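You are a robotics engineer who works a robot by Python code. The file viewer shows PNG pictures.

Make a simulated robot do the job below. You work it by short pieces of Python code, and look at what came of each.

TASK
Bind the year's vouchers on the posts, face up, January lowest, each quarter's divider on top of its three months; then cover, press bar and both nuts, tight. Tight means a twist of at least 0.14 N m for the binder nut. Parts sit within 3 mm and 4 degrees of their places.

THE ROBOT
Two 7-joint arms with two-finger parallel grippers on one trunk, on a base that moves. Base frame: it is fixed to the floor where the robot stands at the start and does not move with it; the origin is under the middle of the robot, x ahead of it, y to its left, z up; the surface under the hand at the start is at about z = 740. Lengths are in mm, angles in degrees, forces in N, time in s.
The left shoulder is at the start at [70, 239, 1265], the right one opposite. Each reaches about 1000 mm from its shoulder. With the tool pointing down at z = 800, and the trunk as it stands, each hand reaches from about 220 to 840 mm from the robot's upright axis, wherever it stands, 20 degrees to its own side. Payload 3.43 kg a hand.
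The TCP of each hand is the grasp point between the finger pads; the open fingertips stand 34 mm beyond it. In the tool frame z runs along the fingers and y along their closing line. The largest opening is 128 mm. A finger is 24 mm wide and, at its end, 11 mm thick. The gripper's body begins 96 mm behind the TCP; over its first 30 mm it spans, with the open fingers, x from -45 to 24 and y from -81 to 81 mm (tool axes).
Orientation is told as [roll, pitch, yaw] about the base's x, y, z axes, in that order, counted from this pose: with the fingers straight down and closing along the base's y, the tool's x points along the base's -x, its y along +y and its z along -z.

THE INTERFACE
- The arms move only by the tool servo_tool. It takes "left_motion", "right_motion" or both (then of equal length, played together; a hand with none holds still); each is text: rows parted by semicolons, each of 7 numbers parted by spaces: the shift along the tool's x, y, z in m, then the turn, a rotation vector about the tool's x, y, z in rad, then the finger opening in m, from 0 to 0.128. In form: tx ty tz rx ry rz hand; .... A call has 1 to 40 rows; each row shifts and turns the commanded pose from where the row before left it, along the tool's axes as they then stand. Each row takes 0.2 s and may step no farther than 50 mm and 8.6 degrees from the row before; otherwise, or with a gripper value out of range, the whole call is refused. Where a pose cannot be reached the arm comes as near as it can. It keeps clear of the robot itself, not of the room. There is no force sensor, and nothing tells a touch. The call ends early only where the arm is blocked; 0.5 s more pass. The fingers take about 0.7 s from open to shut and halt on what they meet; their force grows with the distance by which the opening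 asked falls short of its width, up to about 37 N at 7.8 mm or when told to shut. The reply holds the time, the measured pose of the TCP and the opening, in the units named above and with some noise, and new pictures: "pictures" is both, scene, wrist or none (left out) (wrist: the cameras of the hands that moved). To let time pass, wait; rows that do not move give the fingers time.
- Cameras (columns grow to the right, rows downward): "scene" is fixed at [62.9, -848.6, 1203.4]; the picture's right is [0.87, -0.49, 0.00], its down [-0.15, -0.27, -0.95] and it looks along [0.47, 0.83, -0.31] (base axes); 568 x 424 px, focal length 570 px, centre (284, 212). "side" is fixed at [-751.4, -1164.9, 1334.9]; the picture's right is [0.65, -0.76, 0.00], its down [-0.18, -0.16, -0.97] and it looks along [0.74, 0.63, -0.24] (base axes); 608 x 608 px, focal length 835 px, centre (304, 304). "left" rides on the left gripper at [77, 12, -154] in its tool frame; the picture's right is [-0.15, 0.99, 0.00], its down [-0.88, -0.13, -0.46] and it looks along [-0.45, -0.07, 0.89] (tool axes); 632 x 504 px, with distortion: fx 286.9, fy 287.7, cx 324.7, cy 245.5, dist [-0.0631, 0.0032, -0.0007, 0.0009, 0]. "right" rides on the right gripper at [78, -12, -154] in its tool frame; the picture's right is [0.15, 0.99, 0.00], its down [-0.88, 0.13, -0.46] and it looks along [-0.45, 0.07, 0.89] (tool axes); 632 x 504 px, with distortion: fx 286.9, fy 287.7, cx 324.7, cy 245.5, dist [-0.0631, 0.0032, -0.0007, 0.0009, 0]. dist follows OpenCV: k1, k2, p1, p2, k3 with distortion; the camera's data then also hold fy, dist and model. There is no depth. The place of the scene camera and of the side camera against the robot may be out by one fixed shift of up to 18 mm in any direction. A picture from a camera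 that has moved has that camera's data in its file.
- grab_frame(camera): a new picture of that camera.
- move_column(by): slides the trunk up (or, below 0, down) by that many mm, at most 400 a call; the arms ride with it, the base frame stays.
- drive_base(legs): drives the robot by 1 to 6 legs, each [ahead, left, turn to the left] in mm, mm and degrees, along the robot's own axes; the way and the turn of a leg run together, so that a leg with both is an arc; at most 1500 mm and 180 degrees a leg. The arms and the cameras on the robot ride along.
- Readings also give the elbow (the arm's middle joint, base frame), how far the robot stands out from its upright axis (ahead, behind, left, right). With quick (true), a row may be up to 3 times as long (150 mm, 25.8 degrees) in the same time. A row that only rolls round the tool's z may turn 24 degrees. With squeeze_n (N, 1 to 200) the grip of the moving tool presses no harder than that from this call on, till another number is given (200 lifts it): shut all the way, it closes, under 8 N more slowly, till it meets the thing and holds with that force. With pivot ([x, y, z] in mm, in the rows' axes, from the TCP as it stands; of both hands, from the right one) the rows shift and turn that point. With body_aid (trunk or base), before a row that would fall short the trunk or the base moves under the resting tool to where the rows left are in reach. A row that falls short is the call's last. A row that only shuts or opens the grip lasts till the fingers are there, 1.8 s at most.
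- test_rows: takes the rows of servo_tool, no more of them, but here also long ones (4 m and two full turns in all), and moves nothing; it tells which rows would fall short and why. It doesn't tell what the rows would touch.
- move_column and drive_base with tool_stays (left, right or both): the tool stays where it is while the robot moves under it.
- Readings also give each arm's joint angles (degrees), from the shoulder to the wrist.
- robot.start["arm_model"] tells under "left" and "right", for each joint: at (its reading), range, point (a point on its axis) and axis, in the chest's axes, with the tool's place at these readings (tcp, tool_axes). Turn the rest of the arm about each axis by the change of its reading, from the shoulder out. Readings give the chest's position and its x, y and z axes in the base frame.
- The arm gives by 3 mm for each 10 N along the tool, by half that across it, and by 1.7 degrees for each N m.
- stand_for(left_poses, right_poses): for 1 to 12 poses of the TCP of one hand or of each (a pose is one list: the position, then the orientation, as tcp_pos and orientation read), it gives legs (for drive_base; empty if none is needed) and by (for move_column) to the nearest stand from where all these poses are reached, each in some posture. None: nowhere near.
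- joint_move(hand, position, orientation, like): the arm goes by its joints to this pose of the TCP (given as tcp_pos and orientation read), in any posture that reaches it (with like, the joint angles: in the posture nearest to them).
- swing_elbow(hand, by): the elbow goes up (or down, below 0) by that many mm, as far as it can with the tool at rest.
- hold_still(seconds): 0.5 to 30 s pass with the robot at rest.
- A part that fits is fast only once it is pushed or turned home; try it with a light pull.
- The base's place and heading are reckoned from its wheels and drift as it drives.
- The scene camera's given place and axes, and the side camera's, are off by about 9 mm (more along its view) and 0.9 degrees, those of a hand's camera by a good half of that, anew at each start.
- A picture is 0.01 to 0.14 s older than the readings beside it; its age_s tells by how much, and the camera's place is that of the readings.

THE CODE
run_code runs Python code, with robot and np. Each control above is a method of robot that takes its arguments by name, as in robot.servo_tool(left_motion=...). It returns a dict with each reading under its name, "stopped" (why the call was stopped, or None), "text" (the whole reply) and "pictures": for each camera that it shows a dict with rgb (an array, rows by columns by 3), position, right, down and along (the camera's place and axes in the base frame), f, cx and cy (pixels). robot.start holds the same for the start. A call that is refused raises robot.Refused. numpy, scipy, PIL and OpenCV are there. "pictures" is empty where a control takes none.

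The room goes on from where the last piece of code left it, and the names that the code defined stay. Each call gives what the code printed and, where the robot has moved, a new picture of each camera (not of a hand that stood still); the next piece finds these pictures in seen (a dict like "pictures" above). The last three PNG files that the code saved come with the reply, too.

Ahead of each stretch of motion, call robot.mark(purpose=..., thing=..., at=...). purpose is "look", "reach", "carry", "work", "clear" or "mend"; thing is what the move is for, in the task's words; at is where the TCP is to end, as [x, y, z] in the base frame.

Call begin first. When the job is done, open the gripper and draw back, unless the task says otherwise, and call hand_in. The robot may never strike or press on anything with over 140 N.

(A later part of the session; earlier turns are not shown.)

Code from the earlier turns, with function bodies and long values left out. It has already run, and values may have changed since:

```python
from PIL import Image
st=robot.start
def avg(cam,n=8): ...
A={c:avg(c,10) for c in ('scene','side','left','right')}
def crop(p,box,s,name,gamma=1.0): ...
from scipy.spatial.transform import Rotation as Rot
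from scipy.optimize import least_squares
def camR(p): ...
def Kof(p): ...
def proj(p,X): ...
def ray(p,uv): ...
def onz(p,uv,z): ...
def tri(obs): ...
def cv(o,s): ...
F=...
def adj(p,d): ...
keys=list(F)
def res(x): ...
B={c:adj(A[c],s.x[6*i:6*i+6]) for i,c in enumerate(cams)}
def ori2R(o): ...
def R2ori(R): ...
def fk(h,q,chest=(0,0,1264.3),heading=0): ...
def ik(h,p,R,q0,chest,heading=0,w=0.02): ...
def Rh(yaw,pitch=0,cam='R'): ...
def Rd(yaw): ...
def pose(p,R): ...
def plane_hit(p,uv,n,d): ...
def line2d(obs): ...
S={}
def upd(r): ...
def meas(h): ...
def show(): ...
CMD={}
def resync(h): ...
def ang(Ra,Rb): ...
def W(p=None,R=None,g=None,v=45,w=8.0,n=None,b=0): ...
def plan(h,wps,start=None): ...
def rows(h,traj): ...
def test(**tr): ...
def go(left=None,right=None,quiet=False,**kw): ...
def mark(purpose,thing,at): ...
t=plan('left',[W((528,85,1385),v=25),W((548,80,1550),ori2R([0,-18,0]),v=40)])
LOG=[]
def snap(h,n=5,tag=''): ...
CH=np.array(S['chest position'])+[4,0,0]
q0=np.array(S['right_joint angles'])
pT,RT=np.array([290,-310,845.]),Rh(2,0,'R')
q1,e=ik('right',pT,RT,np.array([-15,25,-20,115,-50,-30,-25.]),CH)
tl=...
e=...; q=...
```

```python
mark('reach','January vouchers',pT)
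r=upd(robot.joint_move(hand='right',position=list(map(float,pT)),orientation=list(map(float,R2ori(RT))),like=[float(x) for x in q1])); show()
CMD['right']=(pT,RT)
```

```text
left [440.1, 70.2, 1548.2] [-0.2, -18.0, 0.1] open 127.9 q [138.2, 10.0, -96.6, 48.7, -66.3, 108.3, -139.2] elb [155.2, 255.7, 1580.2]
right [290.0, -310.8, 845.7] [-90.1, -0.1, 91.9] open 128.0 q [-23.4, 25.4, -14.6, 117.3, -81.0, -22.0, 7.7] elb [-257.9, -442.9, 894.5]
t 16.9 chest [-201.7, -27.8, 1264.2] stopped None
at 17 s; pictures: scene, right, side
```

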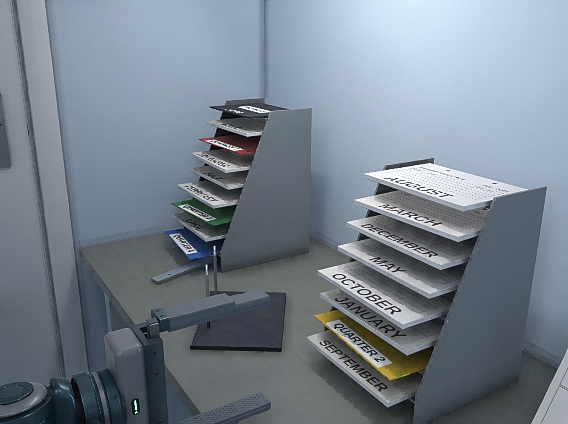

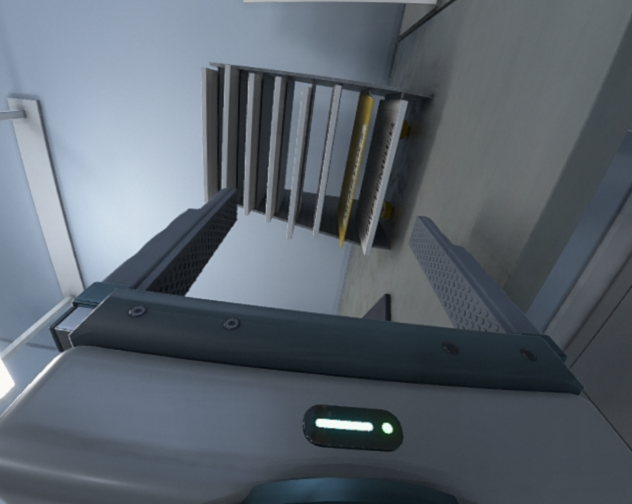

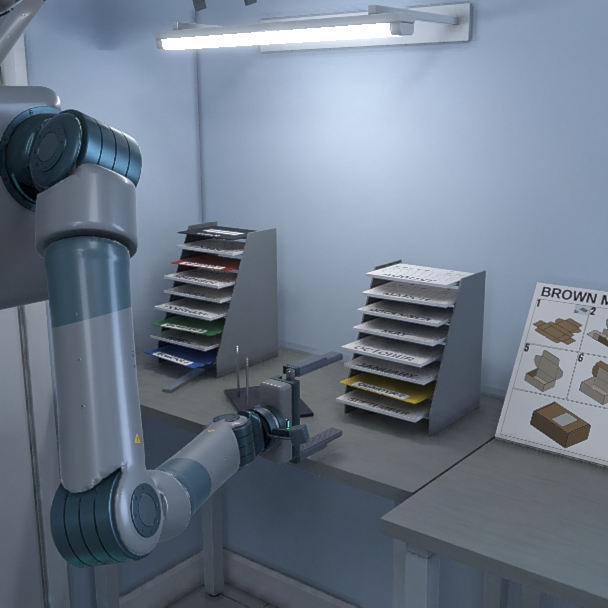

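```python
pr=snap('right',8,'prejan'); A2={c:avg(c,6) for c in('scene','side')}
def rcrop(p,box,s,name,gamma=1.0,k=-1):
    crop(p,box,s,name,gamma); Image.open(name).rotate(90*k,expand=True).save(name)
crop(pr,(190,50,450,270),5,'a.png',0.7)
crop(A2['scene'],(60,280,300,424),5,'b.png',0.7)
crop(A2['side'],(210,340,360,480),8,'c.png',0.7)
```

```text
at 17 s; pictures: a.png, b.png, c.png
```

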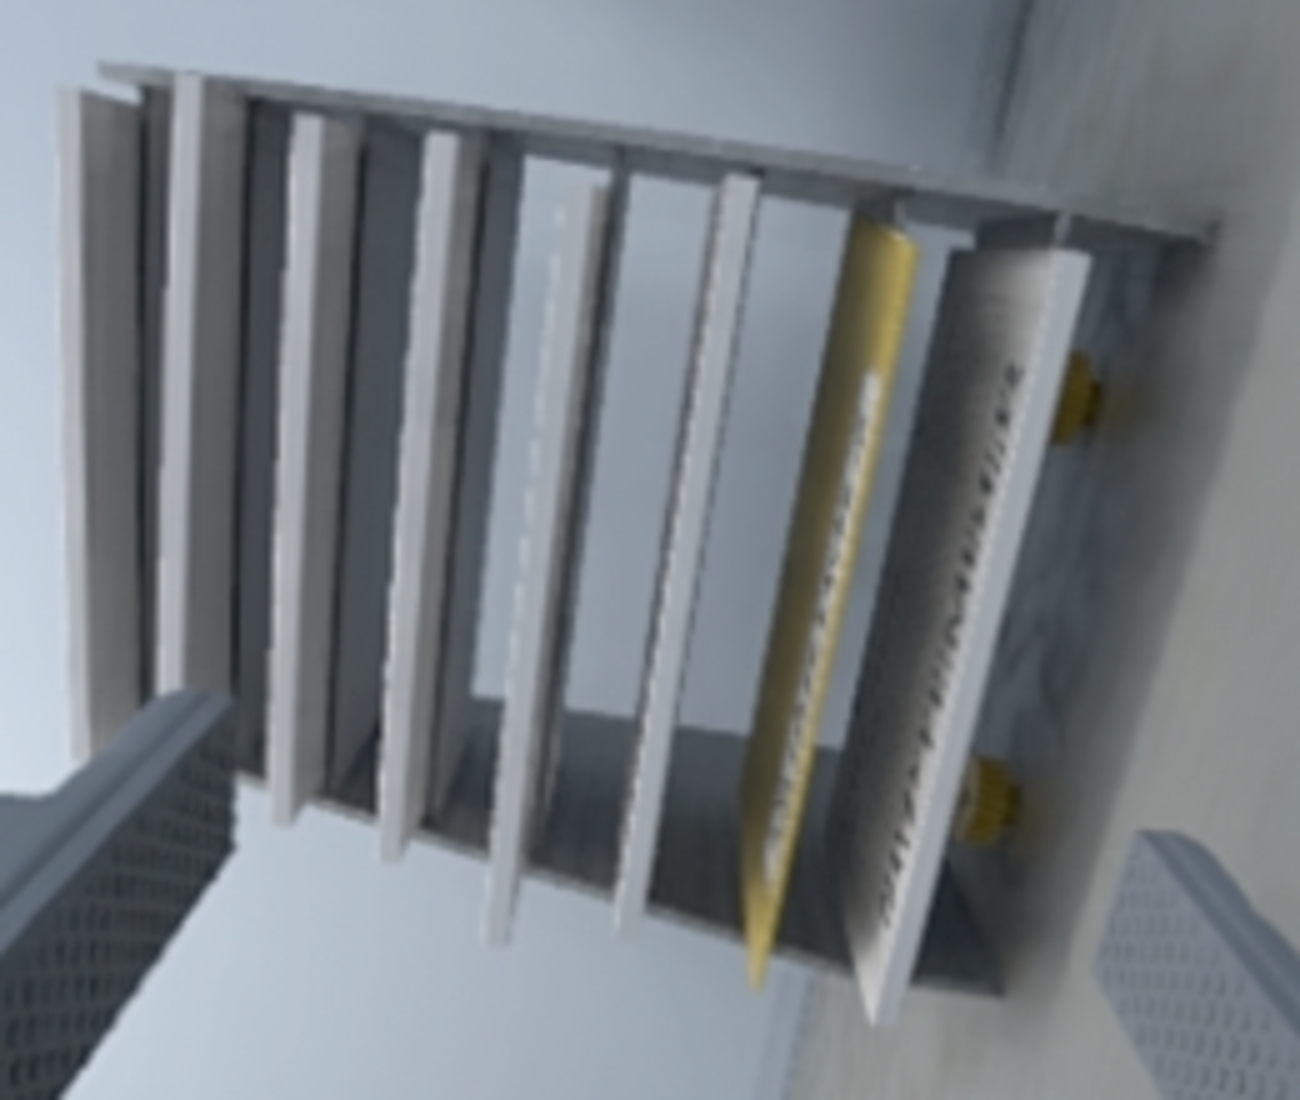

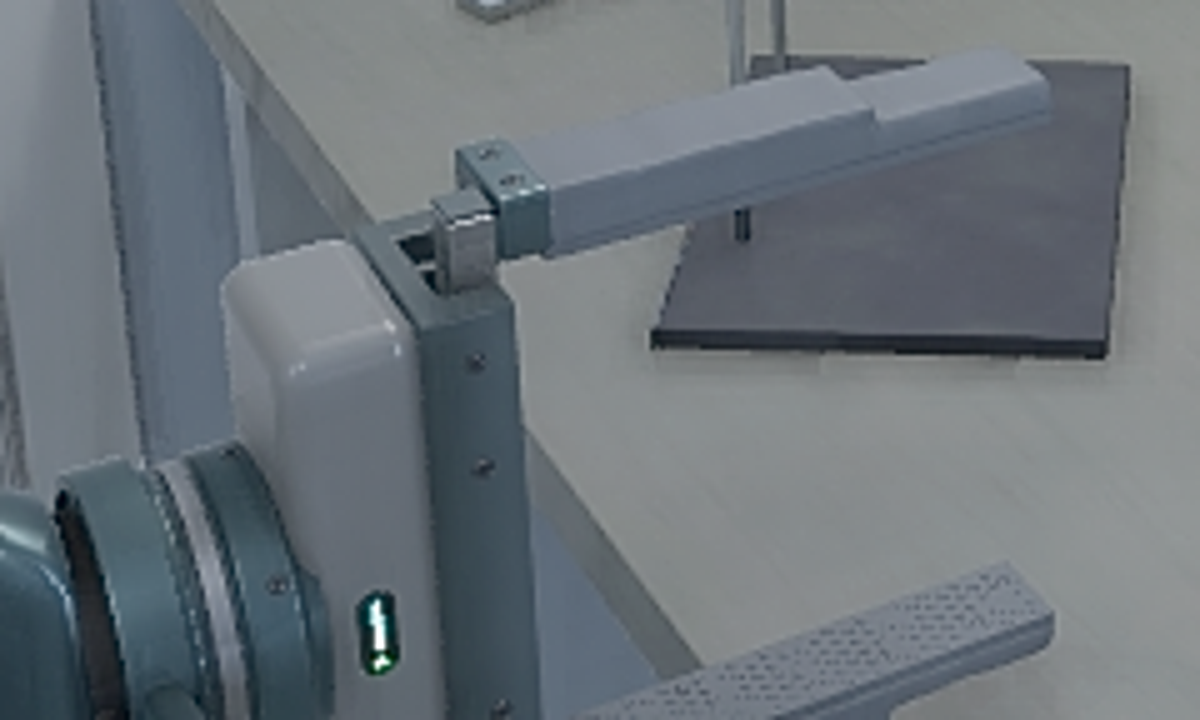

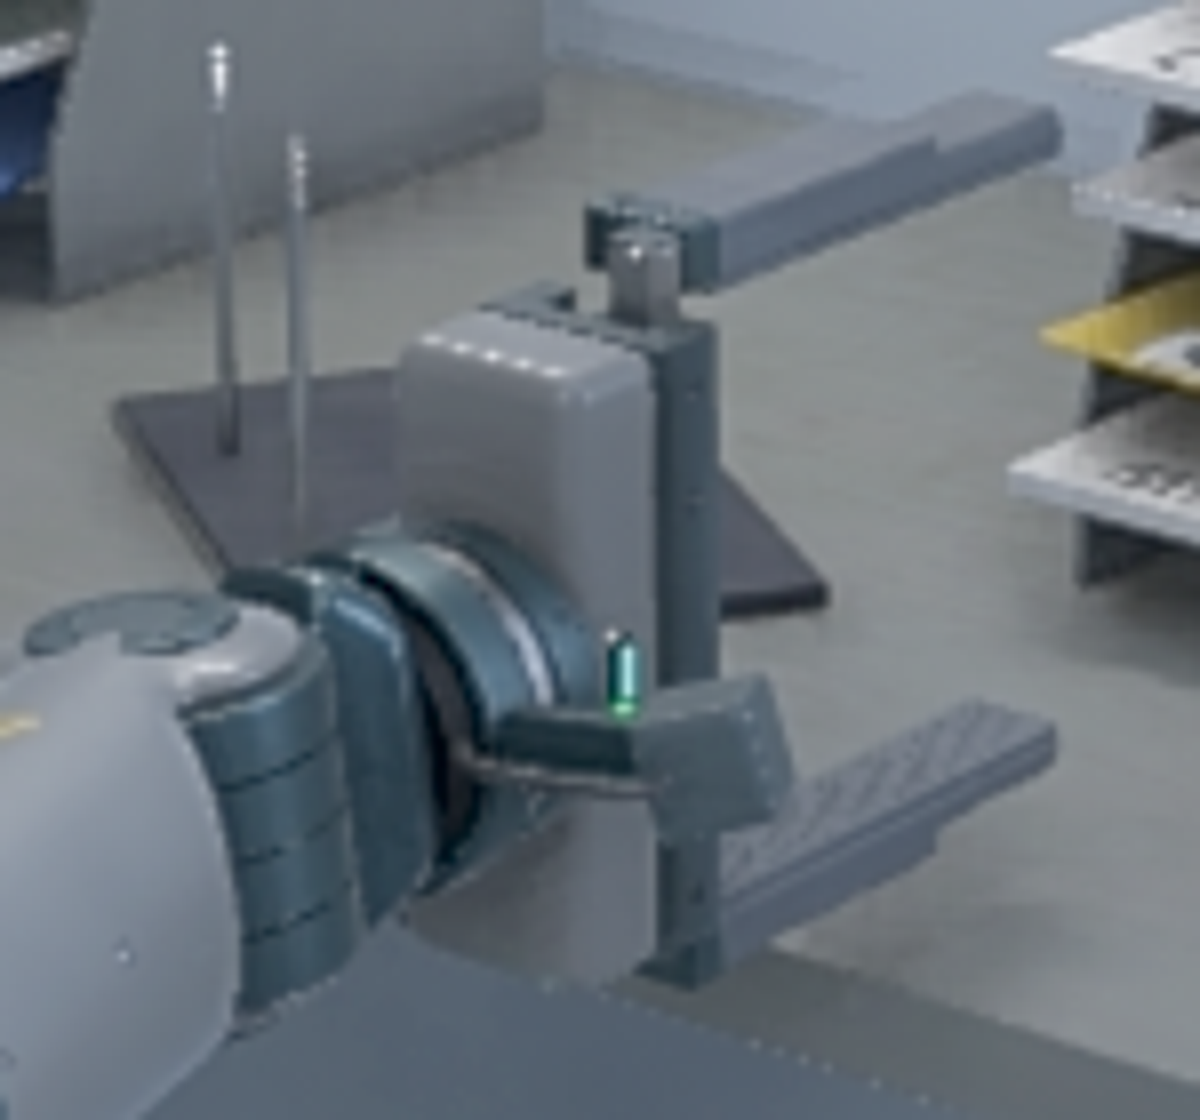

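```python
resync('left')
tl=plan('left',[W((335,35,1540),ori2R([0,-14,0]),b=1),W((310,-15,1330),ori2R([0,0,30]),b=1),W((340,-35,1080),Rd(110),b=1),W((373,-38,935),Rd(148.7),g=118)])
mark('reach','binder with the posts',(373,-38,935))
go(left=tl[:10])
```

```text
left [ 314.5  -15.8 1282.7] err [-1.5  3.2  2.7] rot [ 0.21  0.07 -0.2 ] open 127.9 q [133.8, 14.9, -109.3, 96.6, -48.5, 81.7, -63.3] elb [176.1, 293.5, 1546.0] t 20.1
at 20 s; pictures: scene, left, side
```

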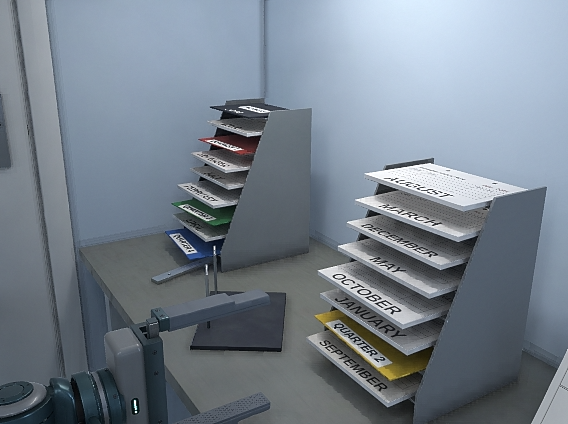

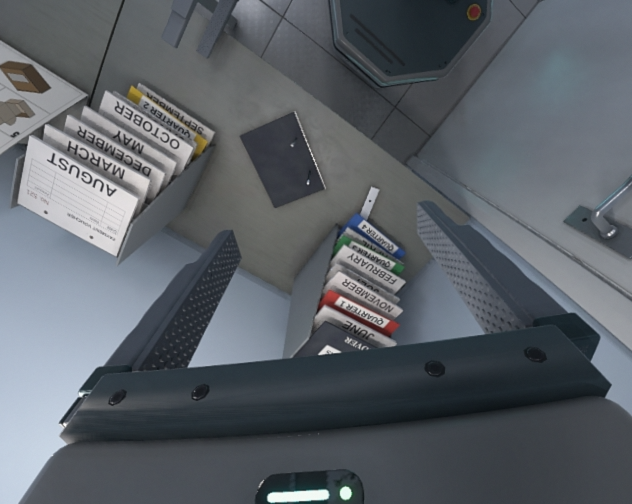

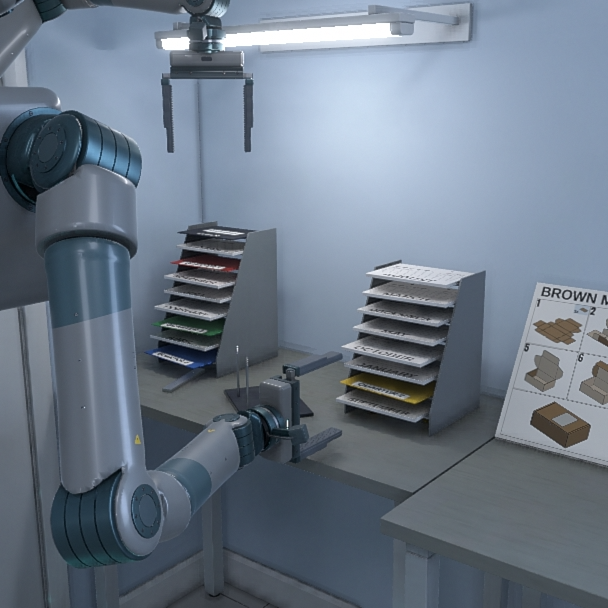

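```python
snap('left',6,'mid')
go(left=tl[10:])
pl=snap('left',8,'overposts')
crop(pl,(150,60,500,330),3.6,'a.png')
```

```text
left [369.5 -37.5 935.5] err [-3.5  0.5  0.5] rot [ 0.22 -0.02  0.1 ] open 118.3 q [106.8, 5.5, -128.2, 95.7, -73.5, 53.5, 47.6] elb [283.2, 226.0, 1367.3] t 23.3
at 23 s; pictures: scene, left, side, a.png
```

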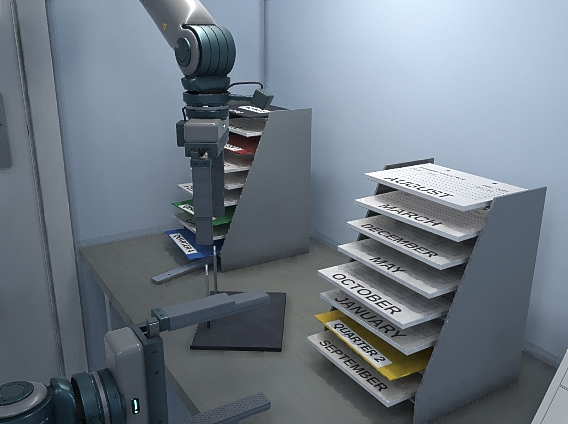

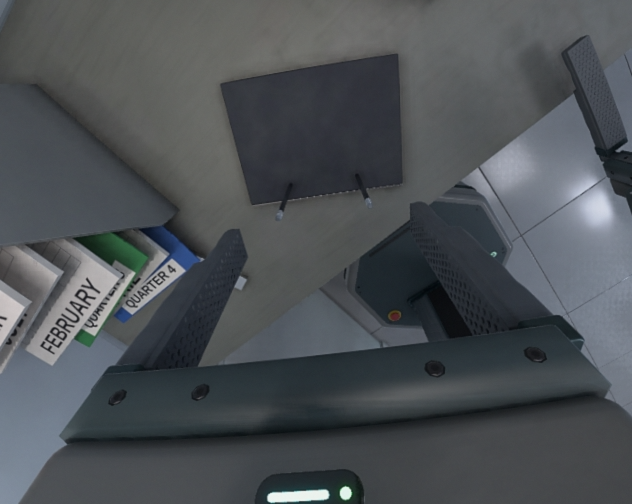

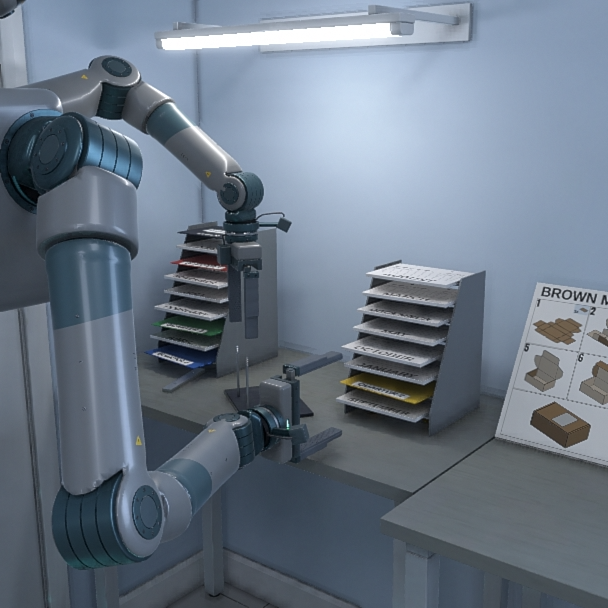

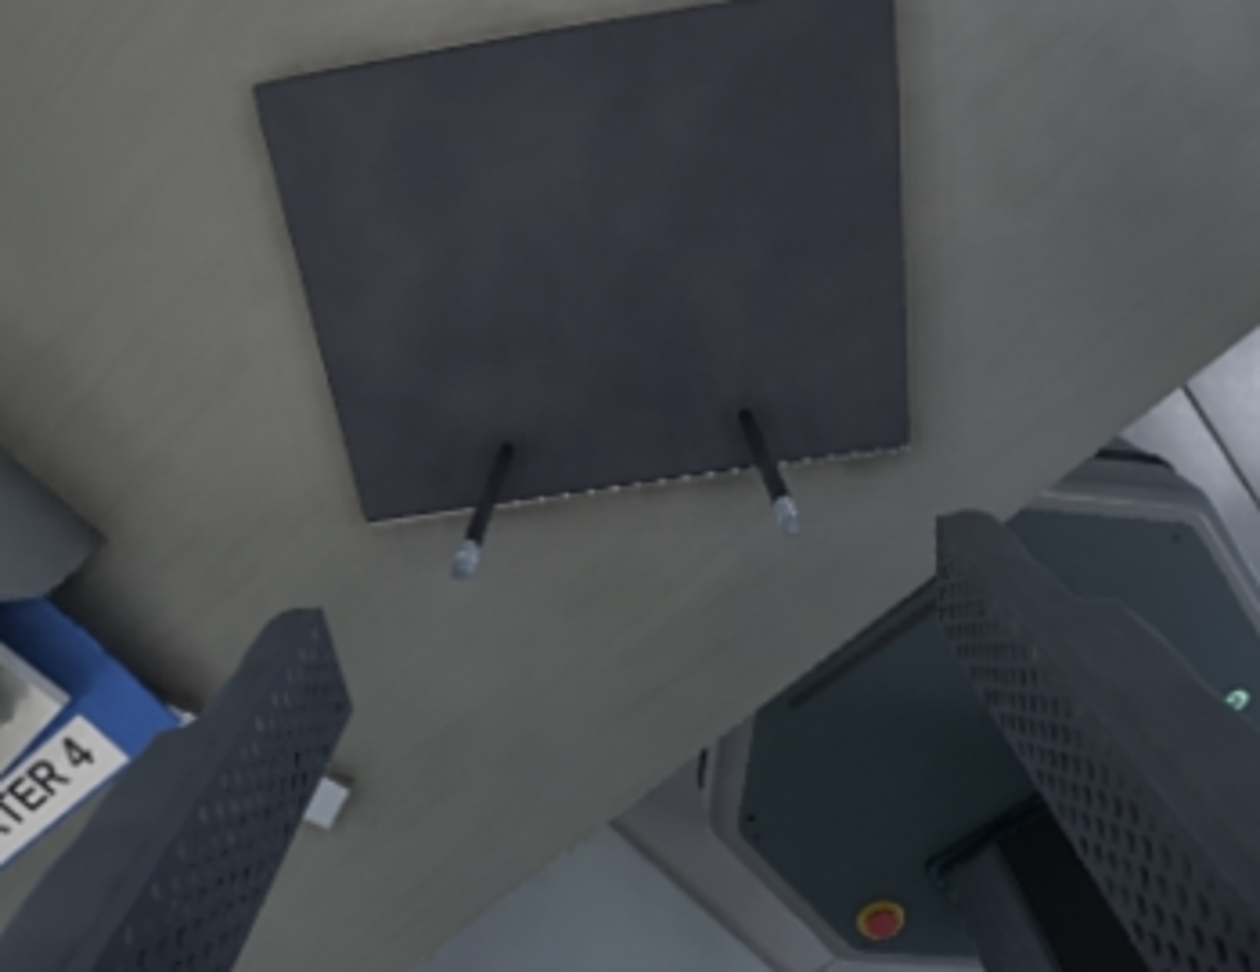

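```python
from PIL import ImageDraw
PT={k:tri([(B[c],uv) for c,uv in F[k].items()])[0] for k in keys}
def montage(items,name,r=10,s=10,cols=6,gamma=0.8):
    # items: (picture,(u,v),label); patch origin is an integer pixel; printed origin lets me read off coordinates
    w=2*r*s; n=len(items); rowsn=(n+cols-1)//cols
    M=Image.new('RGB',(cols*w,rowsn*w)); org=[]
    for i,(p,uv,lab) in enumerate(items):
        x0,y0=int(round(uv[0]))-r,int(round(uv[1]))-r
        a=(255*(p['rgb']/255.)**gamma).astype(np.uint8)
        im=Image.fromarray(a).crop((x0,y0,x0+2*r,y0+2*r)).resize((w,w),Image.BICUBIC); d=ImageDraw.Draw(im)
        X,Y=(uv[0]-x0)*s,(uv[1]-y0)*s
        for a_,b_ in(((X-14,Y),(X-6,Y)),((X+6,Y),(X+14,Y)),((X,Y-14),(X,Y-6)),((X,Y+6),(X,Y+14))): d.line([a_,b_],fill=(255,0,0))
        d.text((3,2),lab,fill=(255,255,0)); d.rectangle((0,0,w-1,w-1),outline=(0,0,0))
        M.paste(im,((i%cols)*w,(i//cols)*w)); org.append((x0,y0))
    M.save(name)
    def back(X,Y):
        i=int(Y//w)*cols+int(X//w); return i,(org[i][0]+(X%w)/s,org[i][1]+(Y%w)/s)
    return back
IM={'L0':A['left'],'R0':A['right'],'Lhigh':LOG[1],'Rhigh':LOG[2],'Rjan':LOG[3],'Lmid':LOG[4],'Lpost':LOG[5]}
print([l['tag'] for l in LOG])
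items=[]
for im,ks in [('Lpost',['cA','cB','cC','cD','t1','t2','b1','b2','q4R','bar2']),('Lmid',['cA','cB','cC','cD','t1','t2','augL','augR','augH1','augH2','sepL','sepR','barH','q4L']),('Rhigh',['cA','cB','cC','cD','sepL','sepR']),('Lhigh',['cC','cD','augL','augR','covL','covR'])]:
    for k in ks: items.append((IM[im],proj(IM[im],PT[k])[0],im+' '+k))
back=montage(items,'a.png',r=10,s=10)
```

```text
['lamp', 'high', 'high', 'prejan', 'mid', 'overposts']
at 23 s; pictures: a.png
```

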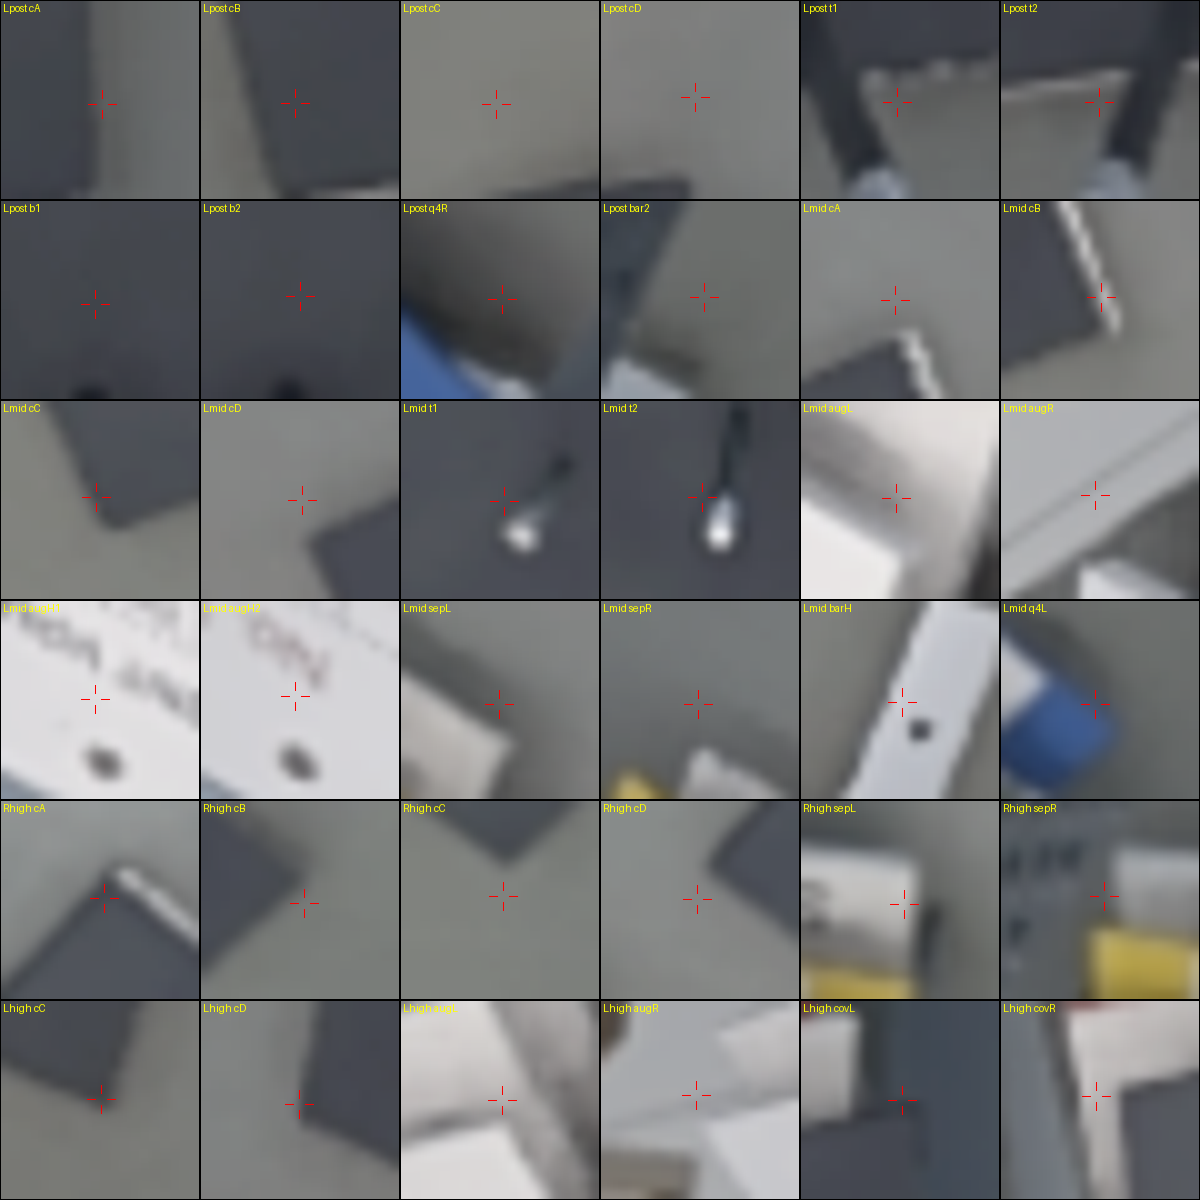

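```python
OBS=[]  # (image,point,uv,sigma)
IM['scene']=A['scene']; IM['side']=A['side']
nm={'scene':'scene','side':'side','left':'L0','right':'R0'}
for k,f in F.items():
    for c,uv in f.items():
        if k in('b1','b2','bar1','bar2'): sg=1.0
        else: sg=.5
        OBS.append((nm[c],k,uv,sg))
def addm(back,items,pts,sg=.35):
    for X,Y in pts:
        i,uv=back(X,Y); im,k=items[i][2].split(); OBS.append((im,k,uv,sg))
addm(back,items,[(690,179),(908,333),(1115,333),(110,532),(305,543),(520,537),(720,537),(900,558),(1080,568),(103,763),(298,763),(512,742),(700,750),(920,730),(1117,733),(117,868),(308,880),(507,868),(705,866),(915,862),(1115,848),(110,1110),(301,1124),(505,1123),(703,1125),(920,1110),(1120,1092)])
c=cv((150,60),3.6)
for k,xy in dict(cA=(909,447),cB=(367,521),cC=(254,88),t1=(791,526),t2=(461,571),b1=(746,416),b2=(507,449)).items(): OBS.append(('Lpost',k,c(*xy),.5))
c=cv((190,50),5)
for k,xy in dict(sepR=(1060,250),sepL=(872,1022),augR=(58,88)).items(): OBS.append(('Rjan',k,c(*xy),.5))
def camadj(p,d):  # mount error, in the camera's own axes
    q=dict(p); R=camR(p); q['position']=np.array(p['position'])+R@d[:3]; R=R@Rot.from_rotvec(d[3:6]).as_matrix()
    q['right'],q['down'],q['along']=R.T; return q
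def world(p,d):
    q=dict(p); H=Rot.from_euler('z',d[2]).as_matrix(); q['position']=H@np.array(p['position'])+[d[0],d[1],0]; q['right'],q['down'],q['along']=(H@camR(p)).T; return q
MT={'left':np.zeros(6),'right':np.zeros(6),'scene':np.zeros(6),'side':np.zeros(6)}
def camof(n): return n if n in('scene','side') else ('left' if n[0]=='L' else 'right')
EXTRA=[]  # (image, known world point, uv, sigma)
def BA(verbose=True):
    global CAL
    ims=sorted({o[0] for o in OBS}|{o[0] for o in EXTRA}); hims=[i for i in ims if i not in('scene','side')]
    ks=sorted({o[1] for o in OBS}); cs=['left','right','scene','side']
    def unpack(x):
        mt={c:x[6*i:6*i+6] for i,c in enumerate(cs)}; od=x[24:27]; o=27
        ps={n:x[o+6*i:o+6*i+6] for i,n in enumerate(hims)}; o+=6*len(hims)
        X={k:x[o+3*i:o+3*i+3] for i,k in enumerate(ks)}
        C={}
        for n in ims:
            q=camadj(IM[n],mt[camof(n)]+ps.get(n,0))
            if n in('L0','R0'): q=world(q,od)
            C[n]=q
        return mt,od,ps,X,C
    byim={n:[o for o in OBS if o[0]==n] for n in ims}; exim={n:[o for o in EXTRA if o[0]==n] for n in ims}
    def f(x):
        mt,od,ps,X,C=unpack(x); out=[]
        for c in cs:
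            s=(10,.9) if c in('scene','side') else (4,.5); out+=[mt[c][:3]/s[0],mt[c][3:]/np.radians(s[1])]
        out.append(od/[4,4,np.radians(.4)])
        for n in hims: out+=[ps[n][:3]/.5,ps[n][3:]/np.radians(.08)]
        for n in ims:
            ob=byim[n]
            if ob: out.append(((proj(C[n],[X[o[1]] for o in ob])-[o[2] for o in ob])/np.array([[o[3]] for o in ob])).ravel())
            ob=exim[n]
            if ob: out.append(((proj(C[n],[o[1] for o in ob])-[o[2] for o in ob])/np.array([[o[3]] for o in ob])).ravel())
        return np.concatenate(out)
    x0=np.r_[np.concatenate([MT[c] for c in cs]),np.zeros(3+6*len(hims)),np.concatenate([PT[k] for k in ks])]
    s=least_squares(f,x0,loss='soft_l1',x_scale='jac',max_nfev=40)
    mt,od,ps,X,C=unpack(s.x); MT.update(mt); PT.update(X); CAL=C
    sd_=np.sqrt(np.diag(np.linalg.inv(s.jac.T@s.jac)))
    if verbose:
        for i,c in enumerate(cs): print(c,mt[c][:3],np.degrees(mt[c][3:]),'sd',sd_[6*i:6*i+3],np.degrees(sd_[6*i+3:6*i+6]))
        print('odo',od[:2],np.degrees(od[2]),'rms',np.sqrt(np.mean(s.fun**2)))
        for n in hims: print(n,ps[n][:3],np.degrees(ps[n][3:]))
        for k in ks: print(k,X[k],end=' | ')
        print()
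        for o in OBS:
            e=proj(C[o[0]],X[o[1]])[0]-o[2]
            if np.linalg.norm(e)>1.3: print('big',o[0],o[1],e)
BA()
```

```text
left [ 0.14 -6.3   1.13] [ 0.01 -0.06  0.29] sd [1.24 1.29 1.61] [0.12 0.14 0.16]
right [ 0.09  5.24 -6.6 ] [-0.27  0.18 -0.49] sd [1.84 1.9  1.76] [0.19 0.16 0.2 ]
scene [-18.75  -7.22   9.4 ] [-0.1   0.21 -0.33] sd [2.95 3.39 2.6 ] [0.22 0.19 0.18]
side [-5.01 -4.7   1.95] [ 0.28 -0.22  0.2 ] sd [6.21 7.13 5.04] [0.25 0.21 0.2 ]
odo [0.12 2.28] 0.028701613840871724 rms 0.6419636578481777
L0 [ 0.09 -0.11  0.05] [-0.01  0.03  0.02]
Lhigh [-0.14  0.07 -0.15] [ 0.   -0.07 -0.04]
Lmid [ 0.16 -0.11  0.17] [0.03 0.03 0.03]
Lpost [-0.11  0.09 -0.05] [-0.02 -0.01 -0.01]
R0 [-0.08  0.08 -0.05] [-0.   -0.    0.02]
Rhigh [-0.    0.15  0.06] [-0.04 -0.   -0.06]
Rjan [ 0.08 -0.18 -0.07] [0.04 0.01 0.02]
augH1 [ 643.05 -259.55 1013.86] | augH2 [ 646.61 -339.7  1013.35] | augL [ 529.17 -216.72 1012.72] | augR [ 536.34 -391.93 1013.05] | b1 [348.71 -67.02 746.99] | b2 [391.15   1.06 746.65] | bar1 [325.24 163.42 745.18] | bar2 [330.88 142.23 745.31] | barH [360.7  163.48 746.59] | cA [ 304.61 -103.34  744.97] | cB [403.62  56.69 744.82] | cC [519.76 -15.46 745.07] | cD [ 421.47 -175.    745.08] | covL [ 522.92  322.8  1040.13] | covR [ 530.26  147.61 1041.55] | q4L [406.75 322.98 775.29] | q4R [398.49 147.13 777.39] | sepL [ 438.24 -217.11  780.26] | sepR [ 444.49 -392.75  781.39] | t1 [349.39 -66.98 856.31] | t2 [391.     0.66 856.44] | 
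big scene covR [-3.18  0.11]
at 23 s; pictures: none, as the robot has not moved
```

```python
OBS[:]=[o for o in OBS if not(o[0]=='scene' and o[1]=='covR')]
def cal(p,c=None): return camadj(p,MT[c or p['hand']])
# nominal mount: camera pose in the tool frame, from start readings
NOM={}
for h,pos,rt,dn,al in(('left',[77,12,-154],[-.15,.99,0],[-.88,-.13,-.46],[-.45,-.07,.89]),('right',[78,-12,-154],[.15,.99,0],[-.88,.13,-.46],[-.45,.07,.89])):
    NOM[h]=[]
def sample_mount(h,r):
    p=r['pictures'][h]; P=np.array(r[h+'_tcp_pos']); R=ori2R(r[h+'_orientation'])
    NOM[h].append((R.T@(p['position']-P),R.T@camR(p)))
for h in('left','right'):
    sample_mount(h,st); print(h,NOM[h][-1])
def tcp_of(p):
    h=p['hand']; t=np.mean([a for a,b in NOM[h]],0); Rm=Rot.from_matrix([b for a,b in NOM[h]]).mean().as_matrix()
    R=camR(p)@Rm.T; return np.array(p['position'])-R@t,R
def finger_lines(P,R,g):
    Ls=[]
    for s in(1,-1):
        y=s*g/2
        pts=[(12,y,-80),(12,y,34),(-12,y,34),(-12,y,-80)]; Ls.append([P+R@np.array(a) for a in pts])
        pts=[(12,y,34),(12,y+s*11,34),(-12,y+s*11,34),(-12,y,34)]; Ls.append([P+R@np.array(a) for a in pts])
    return Ls
def overlay(p,box,s,name,lines=(),pts=(),gamma=.8):
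    crop(p,box,s,name,gamma); im=Image.open(name); d=ImageDraw.Draw(im)
    for l in lines:
        l=np.array(l,float); dense=np.concatenate([np.linspace(a,b,12) for a,b in zip(l[:-1],l[1:])])
        uv=(proj(p,dense)-box[:2])*s; d.line([tuple(x) for x in uv],fill=(255,0,0),width=1)
    for X in pts:
        u,v=(proj(p,X)[0]-box[:2])*s; d.line([(u-7,v),(u+7,v)],fill=(0,255,0)); d.line([(u,v-7),(u,v+7)],fill=(0,255,0))
    im.save(name)
Pl,Rl=tcp_of(IM['Lpost']); Pr,Rr=tcp_of(IM['Rjan']); print(Pl,Pr)
overlay(cal(IM['Lpost']),(190,10,632,300),3,'a.png',finger_lines(Pl,Rl,118.3)+finger_lines(Pr,Rr,128))
overlay(cal(IM['Rjan']),(170,160,480,300),4,'b.png',finger_lines(Pr,Rr,128))
sc_=avg('scene',4)
overlay(cal(sc_,'scene'),(140,200,300,424),5,'c.png',finger_lines(Pl,Rl,118.3)+finger_lines(Pr,Rr,128),[PT['t1'],PT['t2']])
```

```text
left (array([  76.06,   12.53, -153.88]), array([[-0.15, -0.88, -0.45],
       [ 0.99, -0.13, -0.07],
       [ 0.  , -0.45,  0.89]]))
right (array([  78.07,  -11.23, -153.58]), array([[ 0.15, -0.88, -0.45],
       [ 0.99,  0.13,  0.06],
       [ 0.  , -0.46,  0.89]]))
[372.89 -36.37 936.77] [ 290.87 -310.12  845.  ]
at 23 s; pictures: a.png, b.png, c.png
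```

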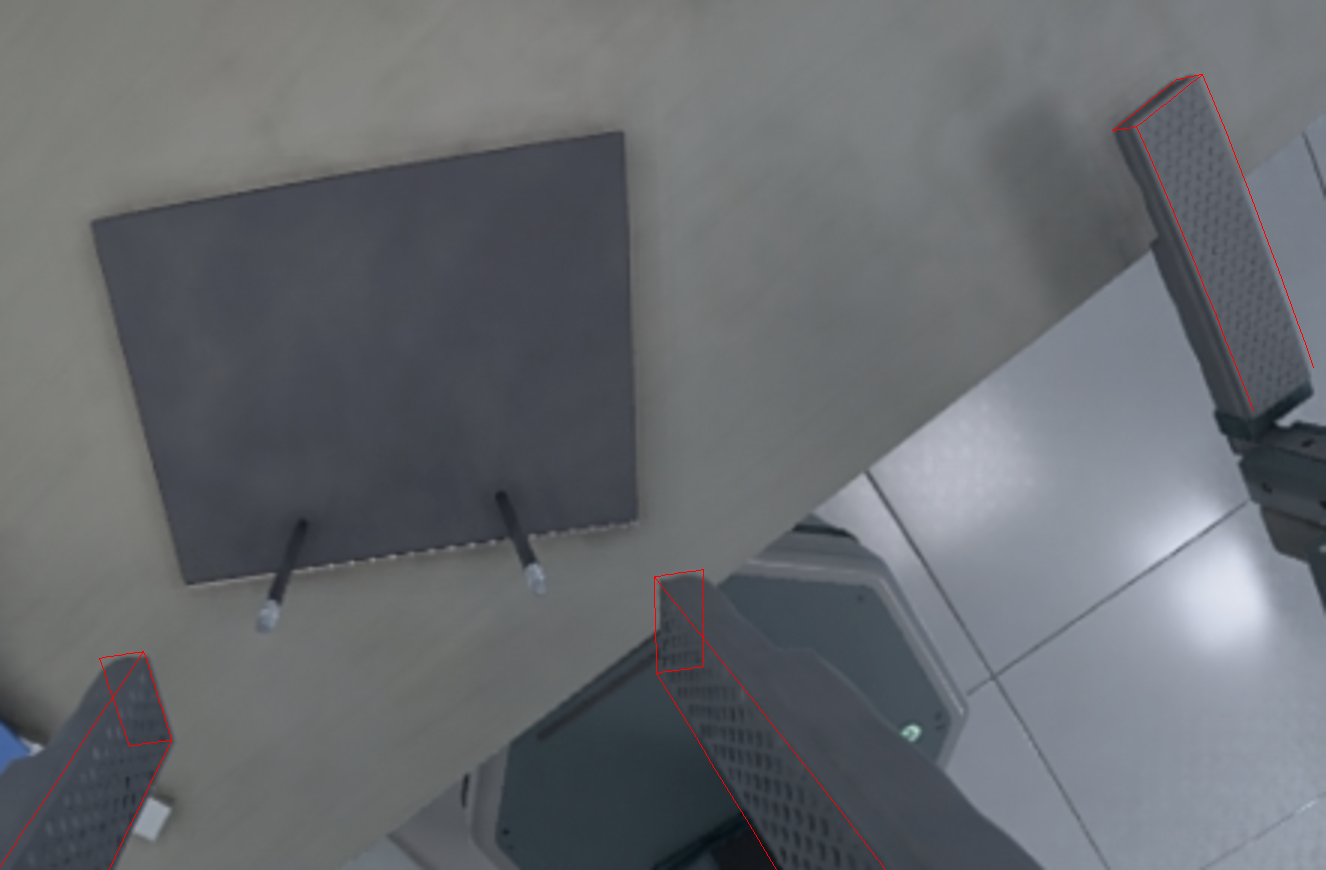

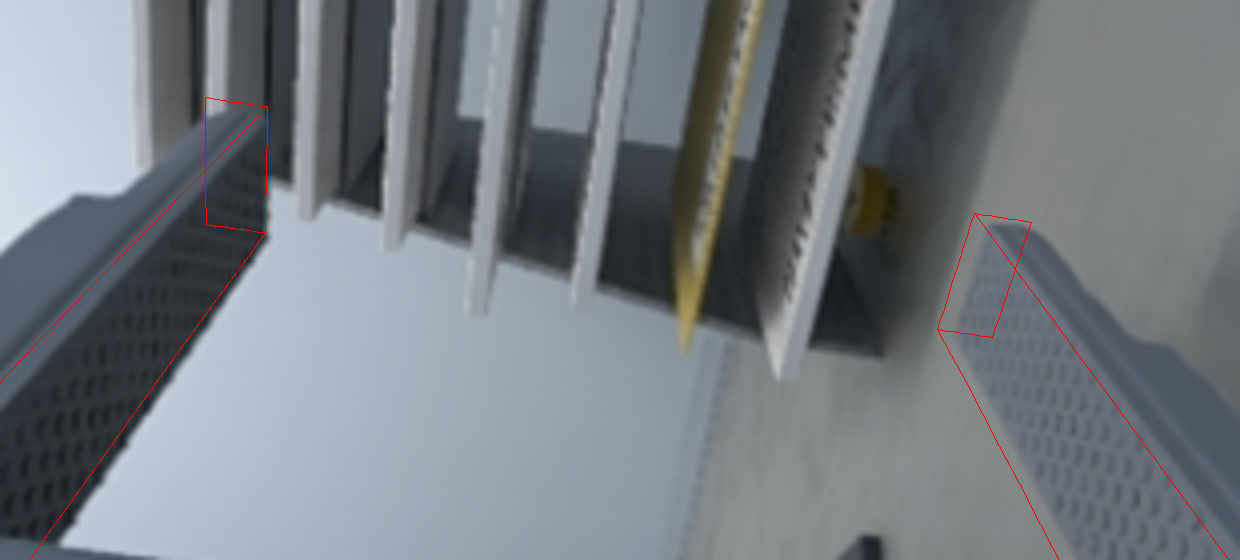

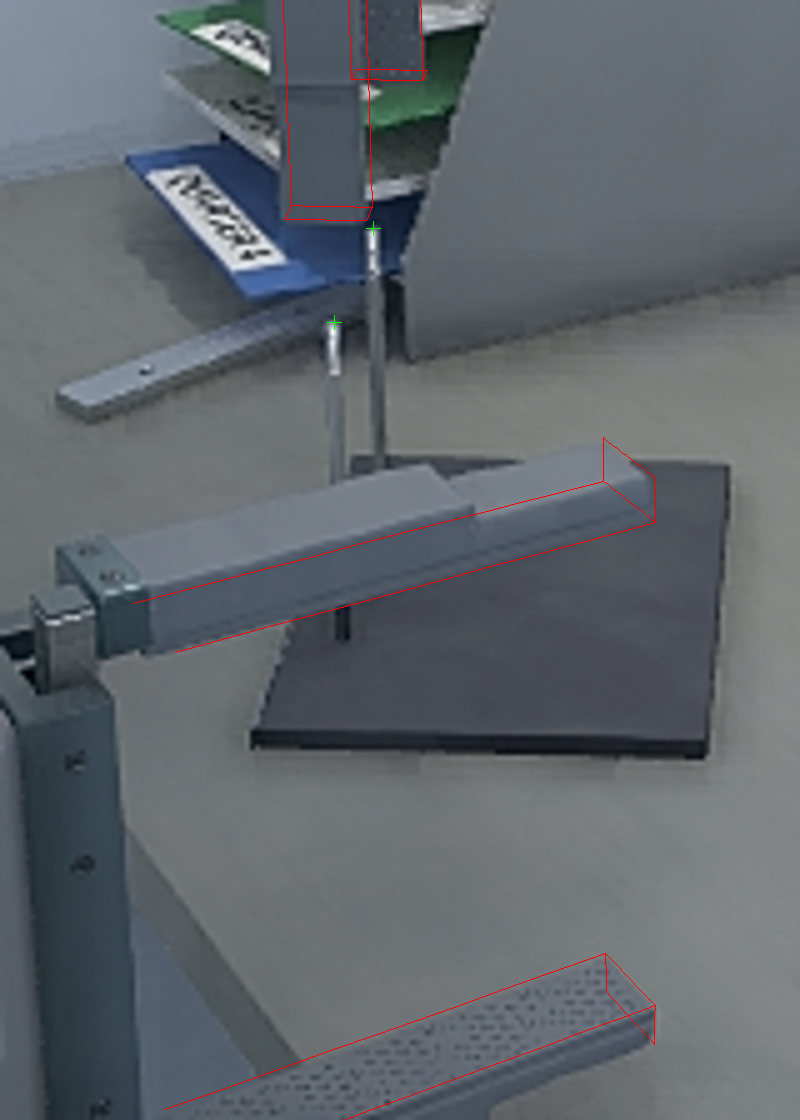

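```python
NOM['left']=[(np.array([77.,12,-154]),Rl.T@camR(IM['Lpost']))]; NOM['right']=[(np.array([78.,-12,-154]),Rr.T@camR(IM['Rjan']))]
Pl,Rl=tcp_of(IM['Lpost']); Pr,Rr=tcp_of(IM['Rjan'])
c=cv((170,160),4)
for t_,xy in [((12,-64,34),(265,107)),((-12,-64,34),(268,232)),((12,64,34),(992,225)),((-12,64,34),(955,333))]: EXTRA.append(('Rjan',Pr+Rr@np.array(t_),c(*xy),1.0))
c=cv((190,10),3)
for t_,xy in [((12,-59.1,34),(148,655)),((-12,-59.1,34),(171,740)),((12,59.1,34),(658,578)),((-12,59.1,34),(660,670))]: EXTRA.append(('Lpost',Pl+Rl@np.array(t_),c(*xy),1.0))
for t_,xy in [((12,64,34),(1200,76)),((-12,64,34),(1135,128))]: EXTRA.append(('Lpost',Pr+Rr@np.array(t_),c(*xy),1.0))
BA()
ZT=739.
print('edge',onz(CAL['Lpost'],[c(870,468),c(1150,255),c(420,815)],ZT))
pc=(PT['t1']+PT['t2']+PT['b1']+PT['b2'])/4; d=PT['t2']-PT['t1']+PT['b2']-PT['b1']; yaw0=np.degrees(np.arctan2(d[1],d[0]))+90
print(pc,yaw0,Pl,R2ori(Rl))
CMD['left']=(Pl,Rl)
mark('reach','binder with the posts',(pc[0],pc[1],795))
go(left=plan('left',[W((pc[0],pc[1],890),Rd(yaw0),g=110),W((pc[0],pc[1],795),g=104,v=35),W(n=1),W(g=70,n=1),W(n=1)]))
g0=snap('left',4,'grip')
```

```text
left [-0.28 -6.01  1.68] [0.07 0.03 0.17] sd [0.79 0.84 0.87] [0.1  0.1  0.11]
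right [-0.98  4.94 -4.65] [-0.33  0.27 -0.61] sd [1.14 1.08 1.14] [0.14 0.12 0.15]
scene [-16.49  -9.61  11.47] [-0.23  0.07 -0.3 ] sd [2.57 3.1  1.9 ] [0.21 0.16 0.15]
side [-1.89 -7.46  5.28] [ 0.21 -0.33  0.15] sd [5.59 7.3  4.54] [0.25 0.19 0.17]
odo [-0.38  2.56] 0.03603052410666459 rms 0.5874921590028087
L0 [ 0.08 -0.14  0.14] [-0.02  0.02  0.02]
Lhigh [-0.13 -0.04 -0.11] [ 0.02 -0.05 -0.04]
Lmid [ 0.07 -0.09  0.21] [0.02 0.01 0.02]
Lpost [-0.03  0.23 -0.2 ] [-0.01  0.01 -0.01]
R0 [-0.06  0.16 -0.26] [-0.    0.01  0.02]
Rhigh [-0.01  0.17  0.02] [-0.05 -0.01 -0.07]
Rjan [ 0.05 -0.31  0.17] [ 0.04 -0.    0.03]
augH1 [ 643.4  -258.55 1013.95] | augH2 [ 647.13 -338.52 1013.52] | augL [ 529.49 -216.04 1012.98] | augR [ 537.16 -390.86 1013.42] | b1 [348.86 -67.18 747.87] | b2 [390.99   0.8  747.42] | bar1 [324.84 162.74 745.87] | bar2 [330.52 141.61 745.98] | barH [360.23 162.91 747.25] | cA [ 304.95 -103.52  745.93] | cB [403.3   56.34 745.51] | cC [519.36 -15.27 745.62] | cD [ 421.67 -174.69  745.94] | covL [ 522.03  322.79 1039.64] | covR [ 529.65  147.88 1040.29] | q4L [405.84 322.35 775.6 ] | q4R [398.01 146.71 777.92] | sepL [ 438.65 -216.78  781.06] | sepR [ 445.26 -391.83  782.44] | t1 [349.6  -67.06 857.07] | t2 [390.88   0.47 857.06] | 
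edge [[ 261.04 -189.67  739.  ]
 [ 265.15 -313.91  739.  ]
 [ 248.43   56.49  739.  ]]
[370.08 -33.24 802.35] 148.38767042439542 [371.81 -36.34 936.65] [  0.03  -0.19 148.89]
left [370.4 -33.2 794.5] err [ 0.3  0.  -0.5] rot [-0.13 -0.39 -0.29] open 84.8 q [89.2, 5.6, -127.1, 87.5, -89.7, 52.7, 50.2] elb [294.6, 229.4, 1233.9] t 25.6
at 26 s; pictures: scene, left, side
```

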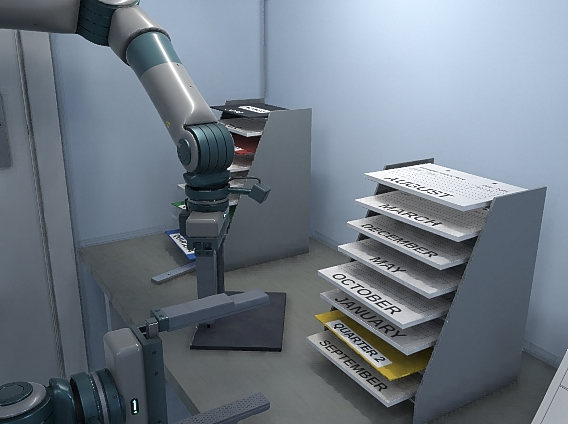

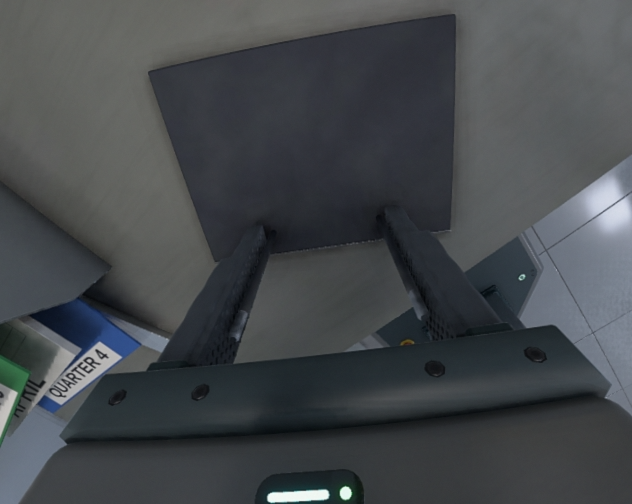

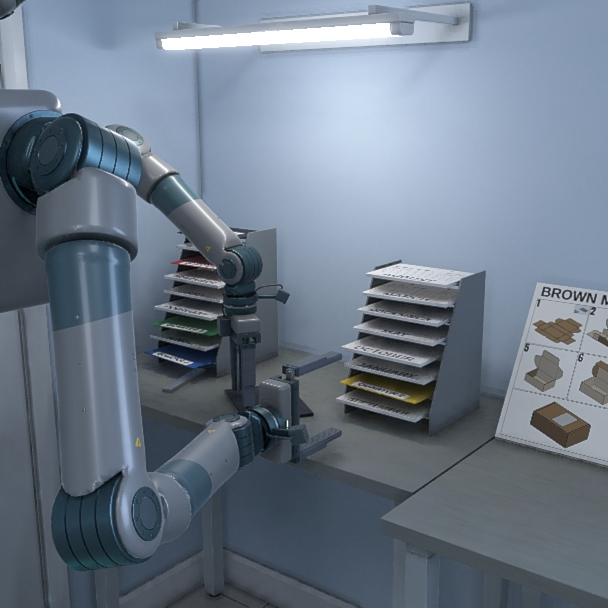

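```python
mark('carry','binder with the posts',(388,-38,799))
go(left=plan('left',[W((pc[0],pc[1],798),Rd(yaw0-2.5),n=2),W(n=1)]))
g1=snap('left',4,'grip1')
print(tcp_of(g0)[0],R2ori(tcp_of(g0)[1]),tcp_of(g1)[0],R2ori(tcp_of(g1)[1]))
d=np.stack([g0['rgb'].mean(2),g1['rgb'].mean(2),g1['rgb'].mean(2)],2).astype(np.uint8)
crop(d,(0,0,632,420),2,'a.png',.7)
```

```text
left [371.3 -33.  796.6] err [ 1.2  0.2 -1.4] rot [ 0.25  0.19 -0.39] open 84.7 q [89.3, 5.6, -126.7, 87.2, -88.8, 53.4, 46.8] elb [295.2, 229.2, 1236.5] t 27.3
[370.47 -33.64 795.89] [ -0.04   0.17 148.37] [371.56 -34.01 798.4 ] [  0.02  -0.37 145.74]
at 27 s; pictures: scene, side, a.png
```

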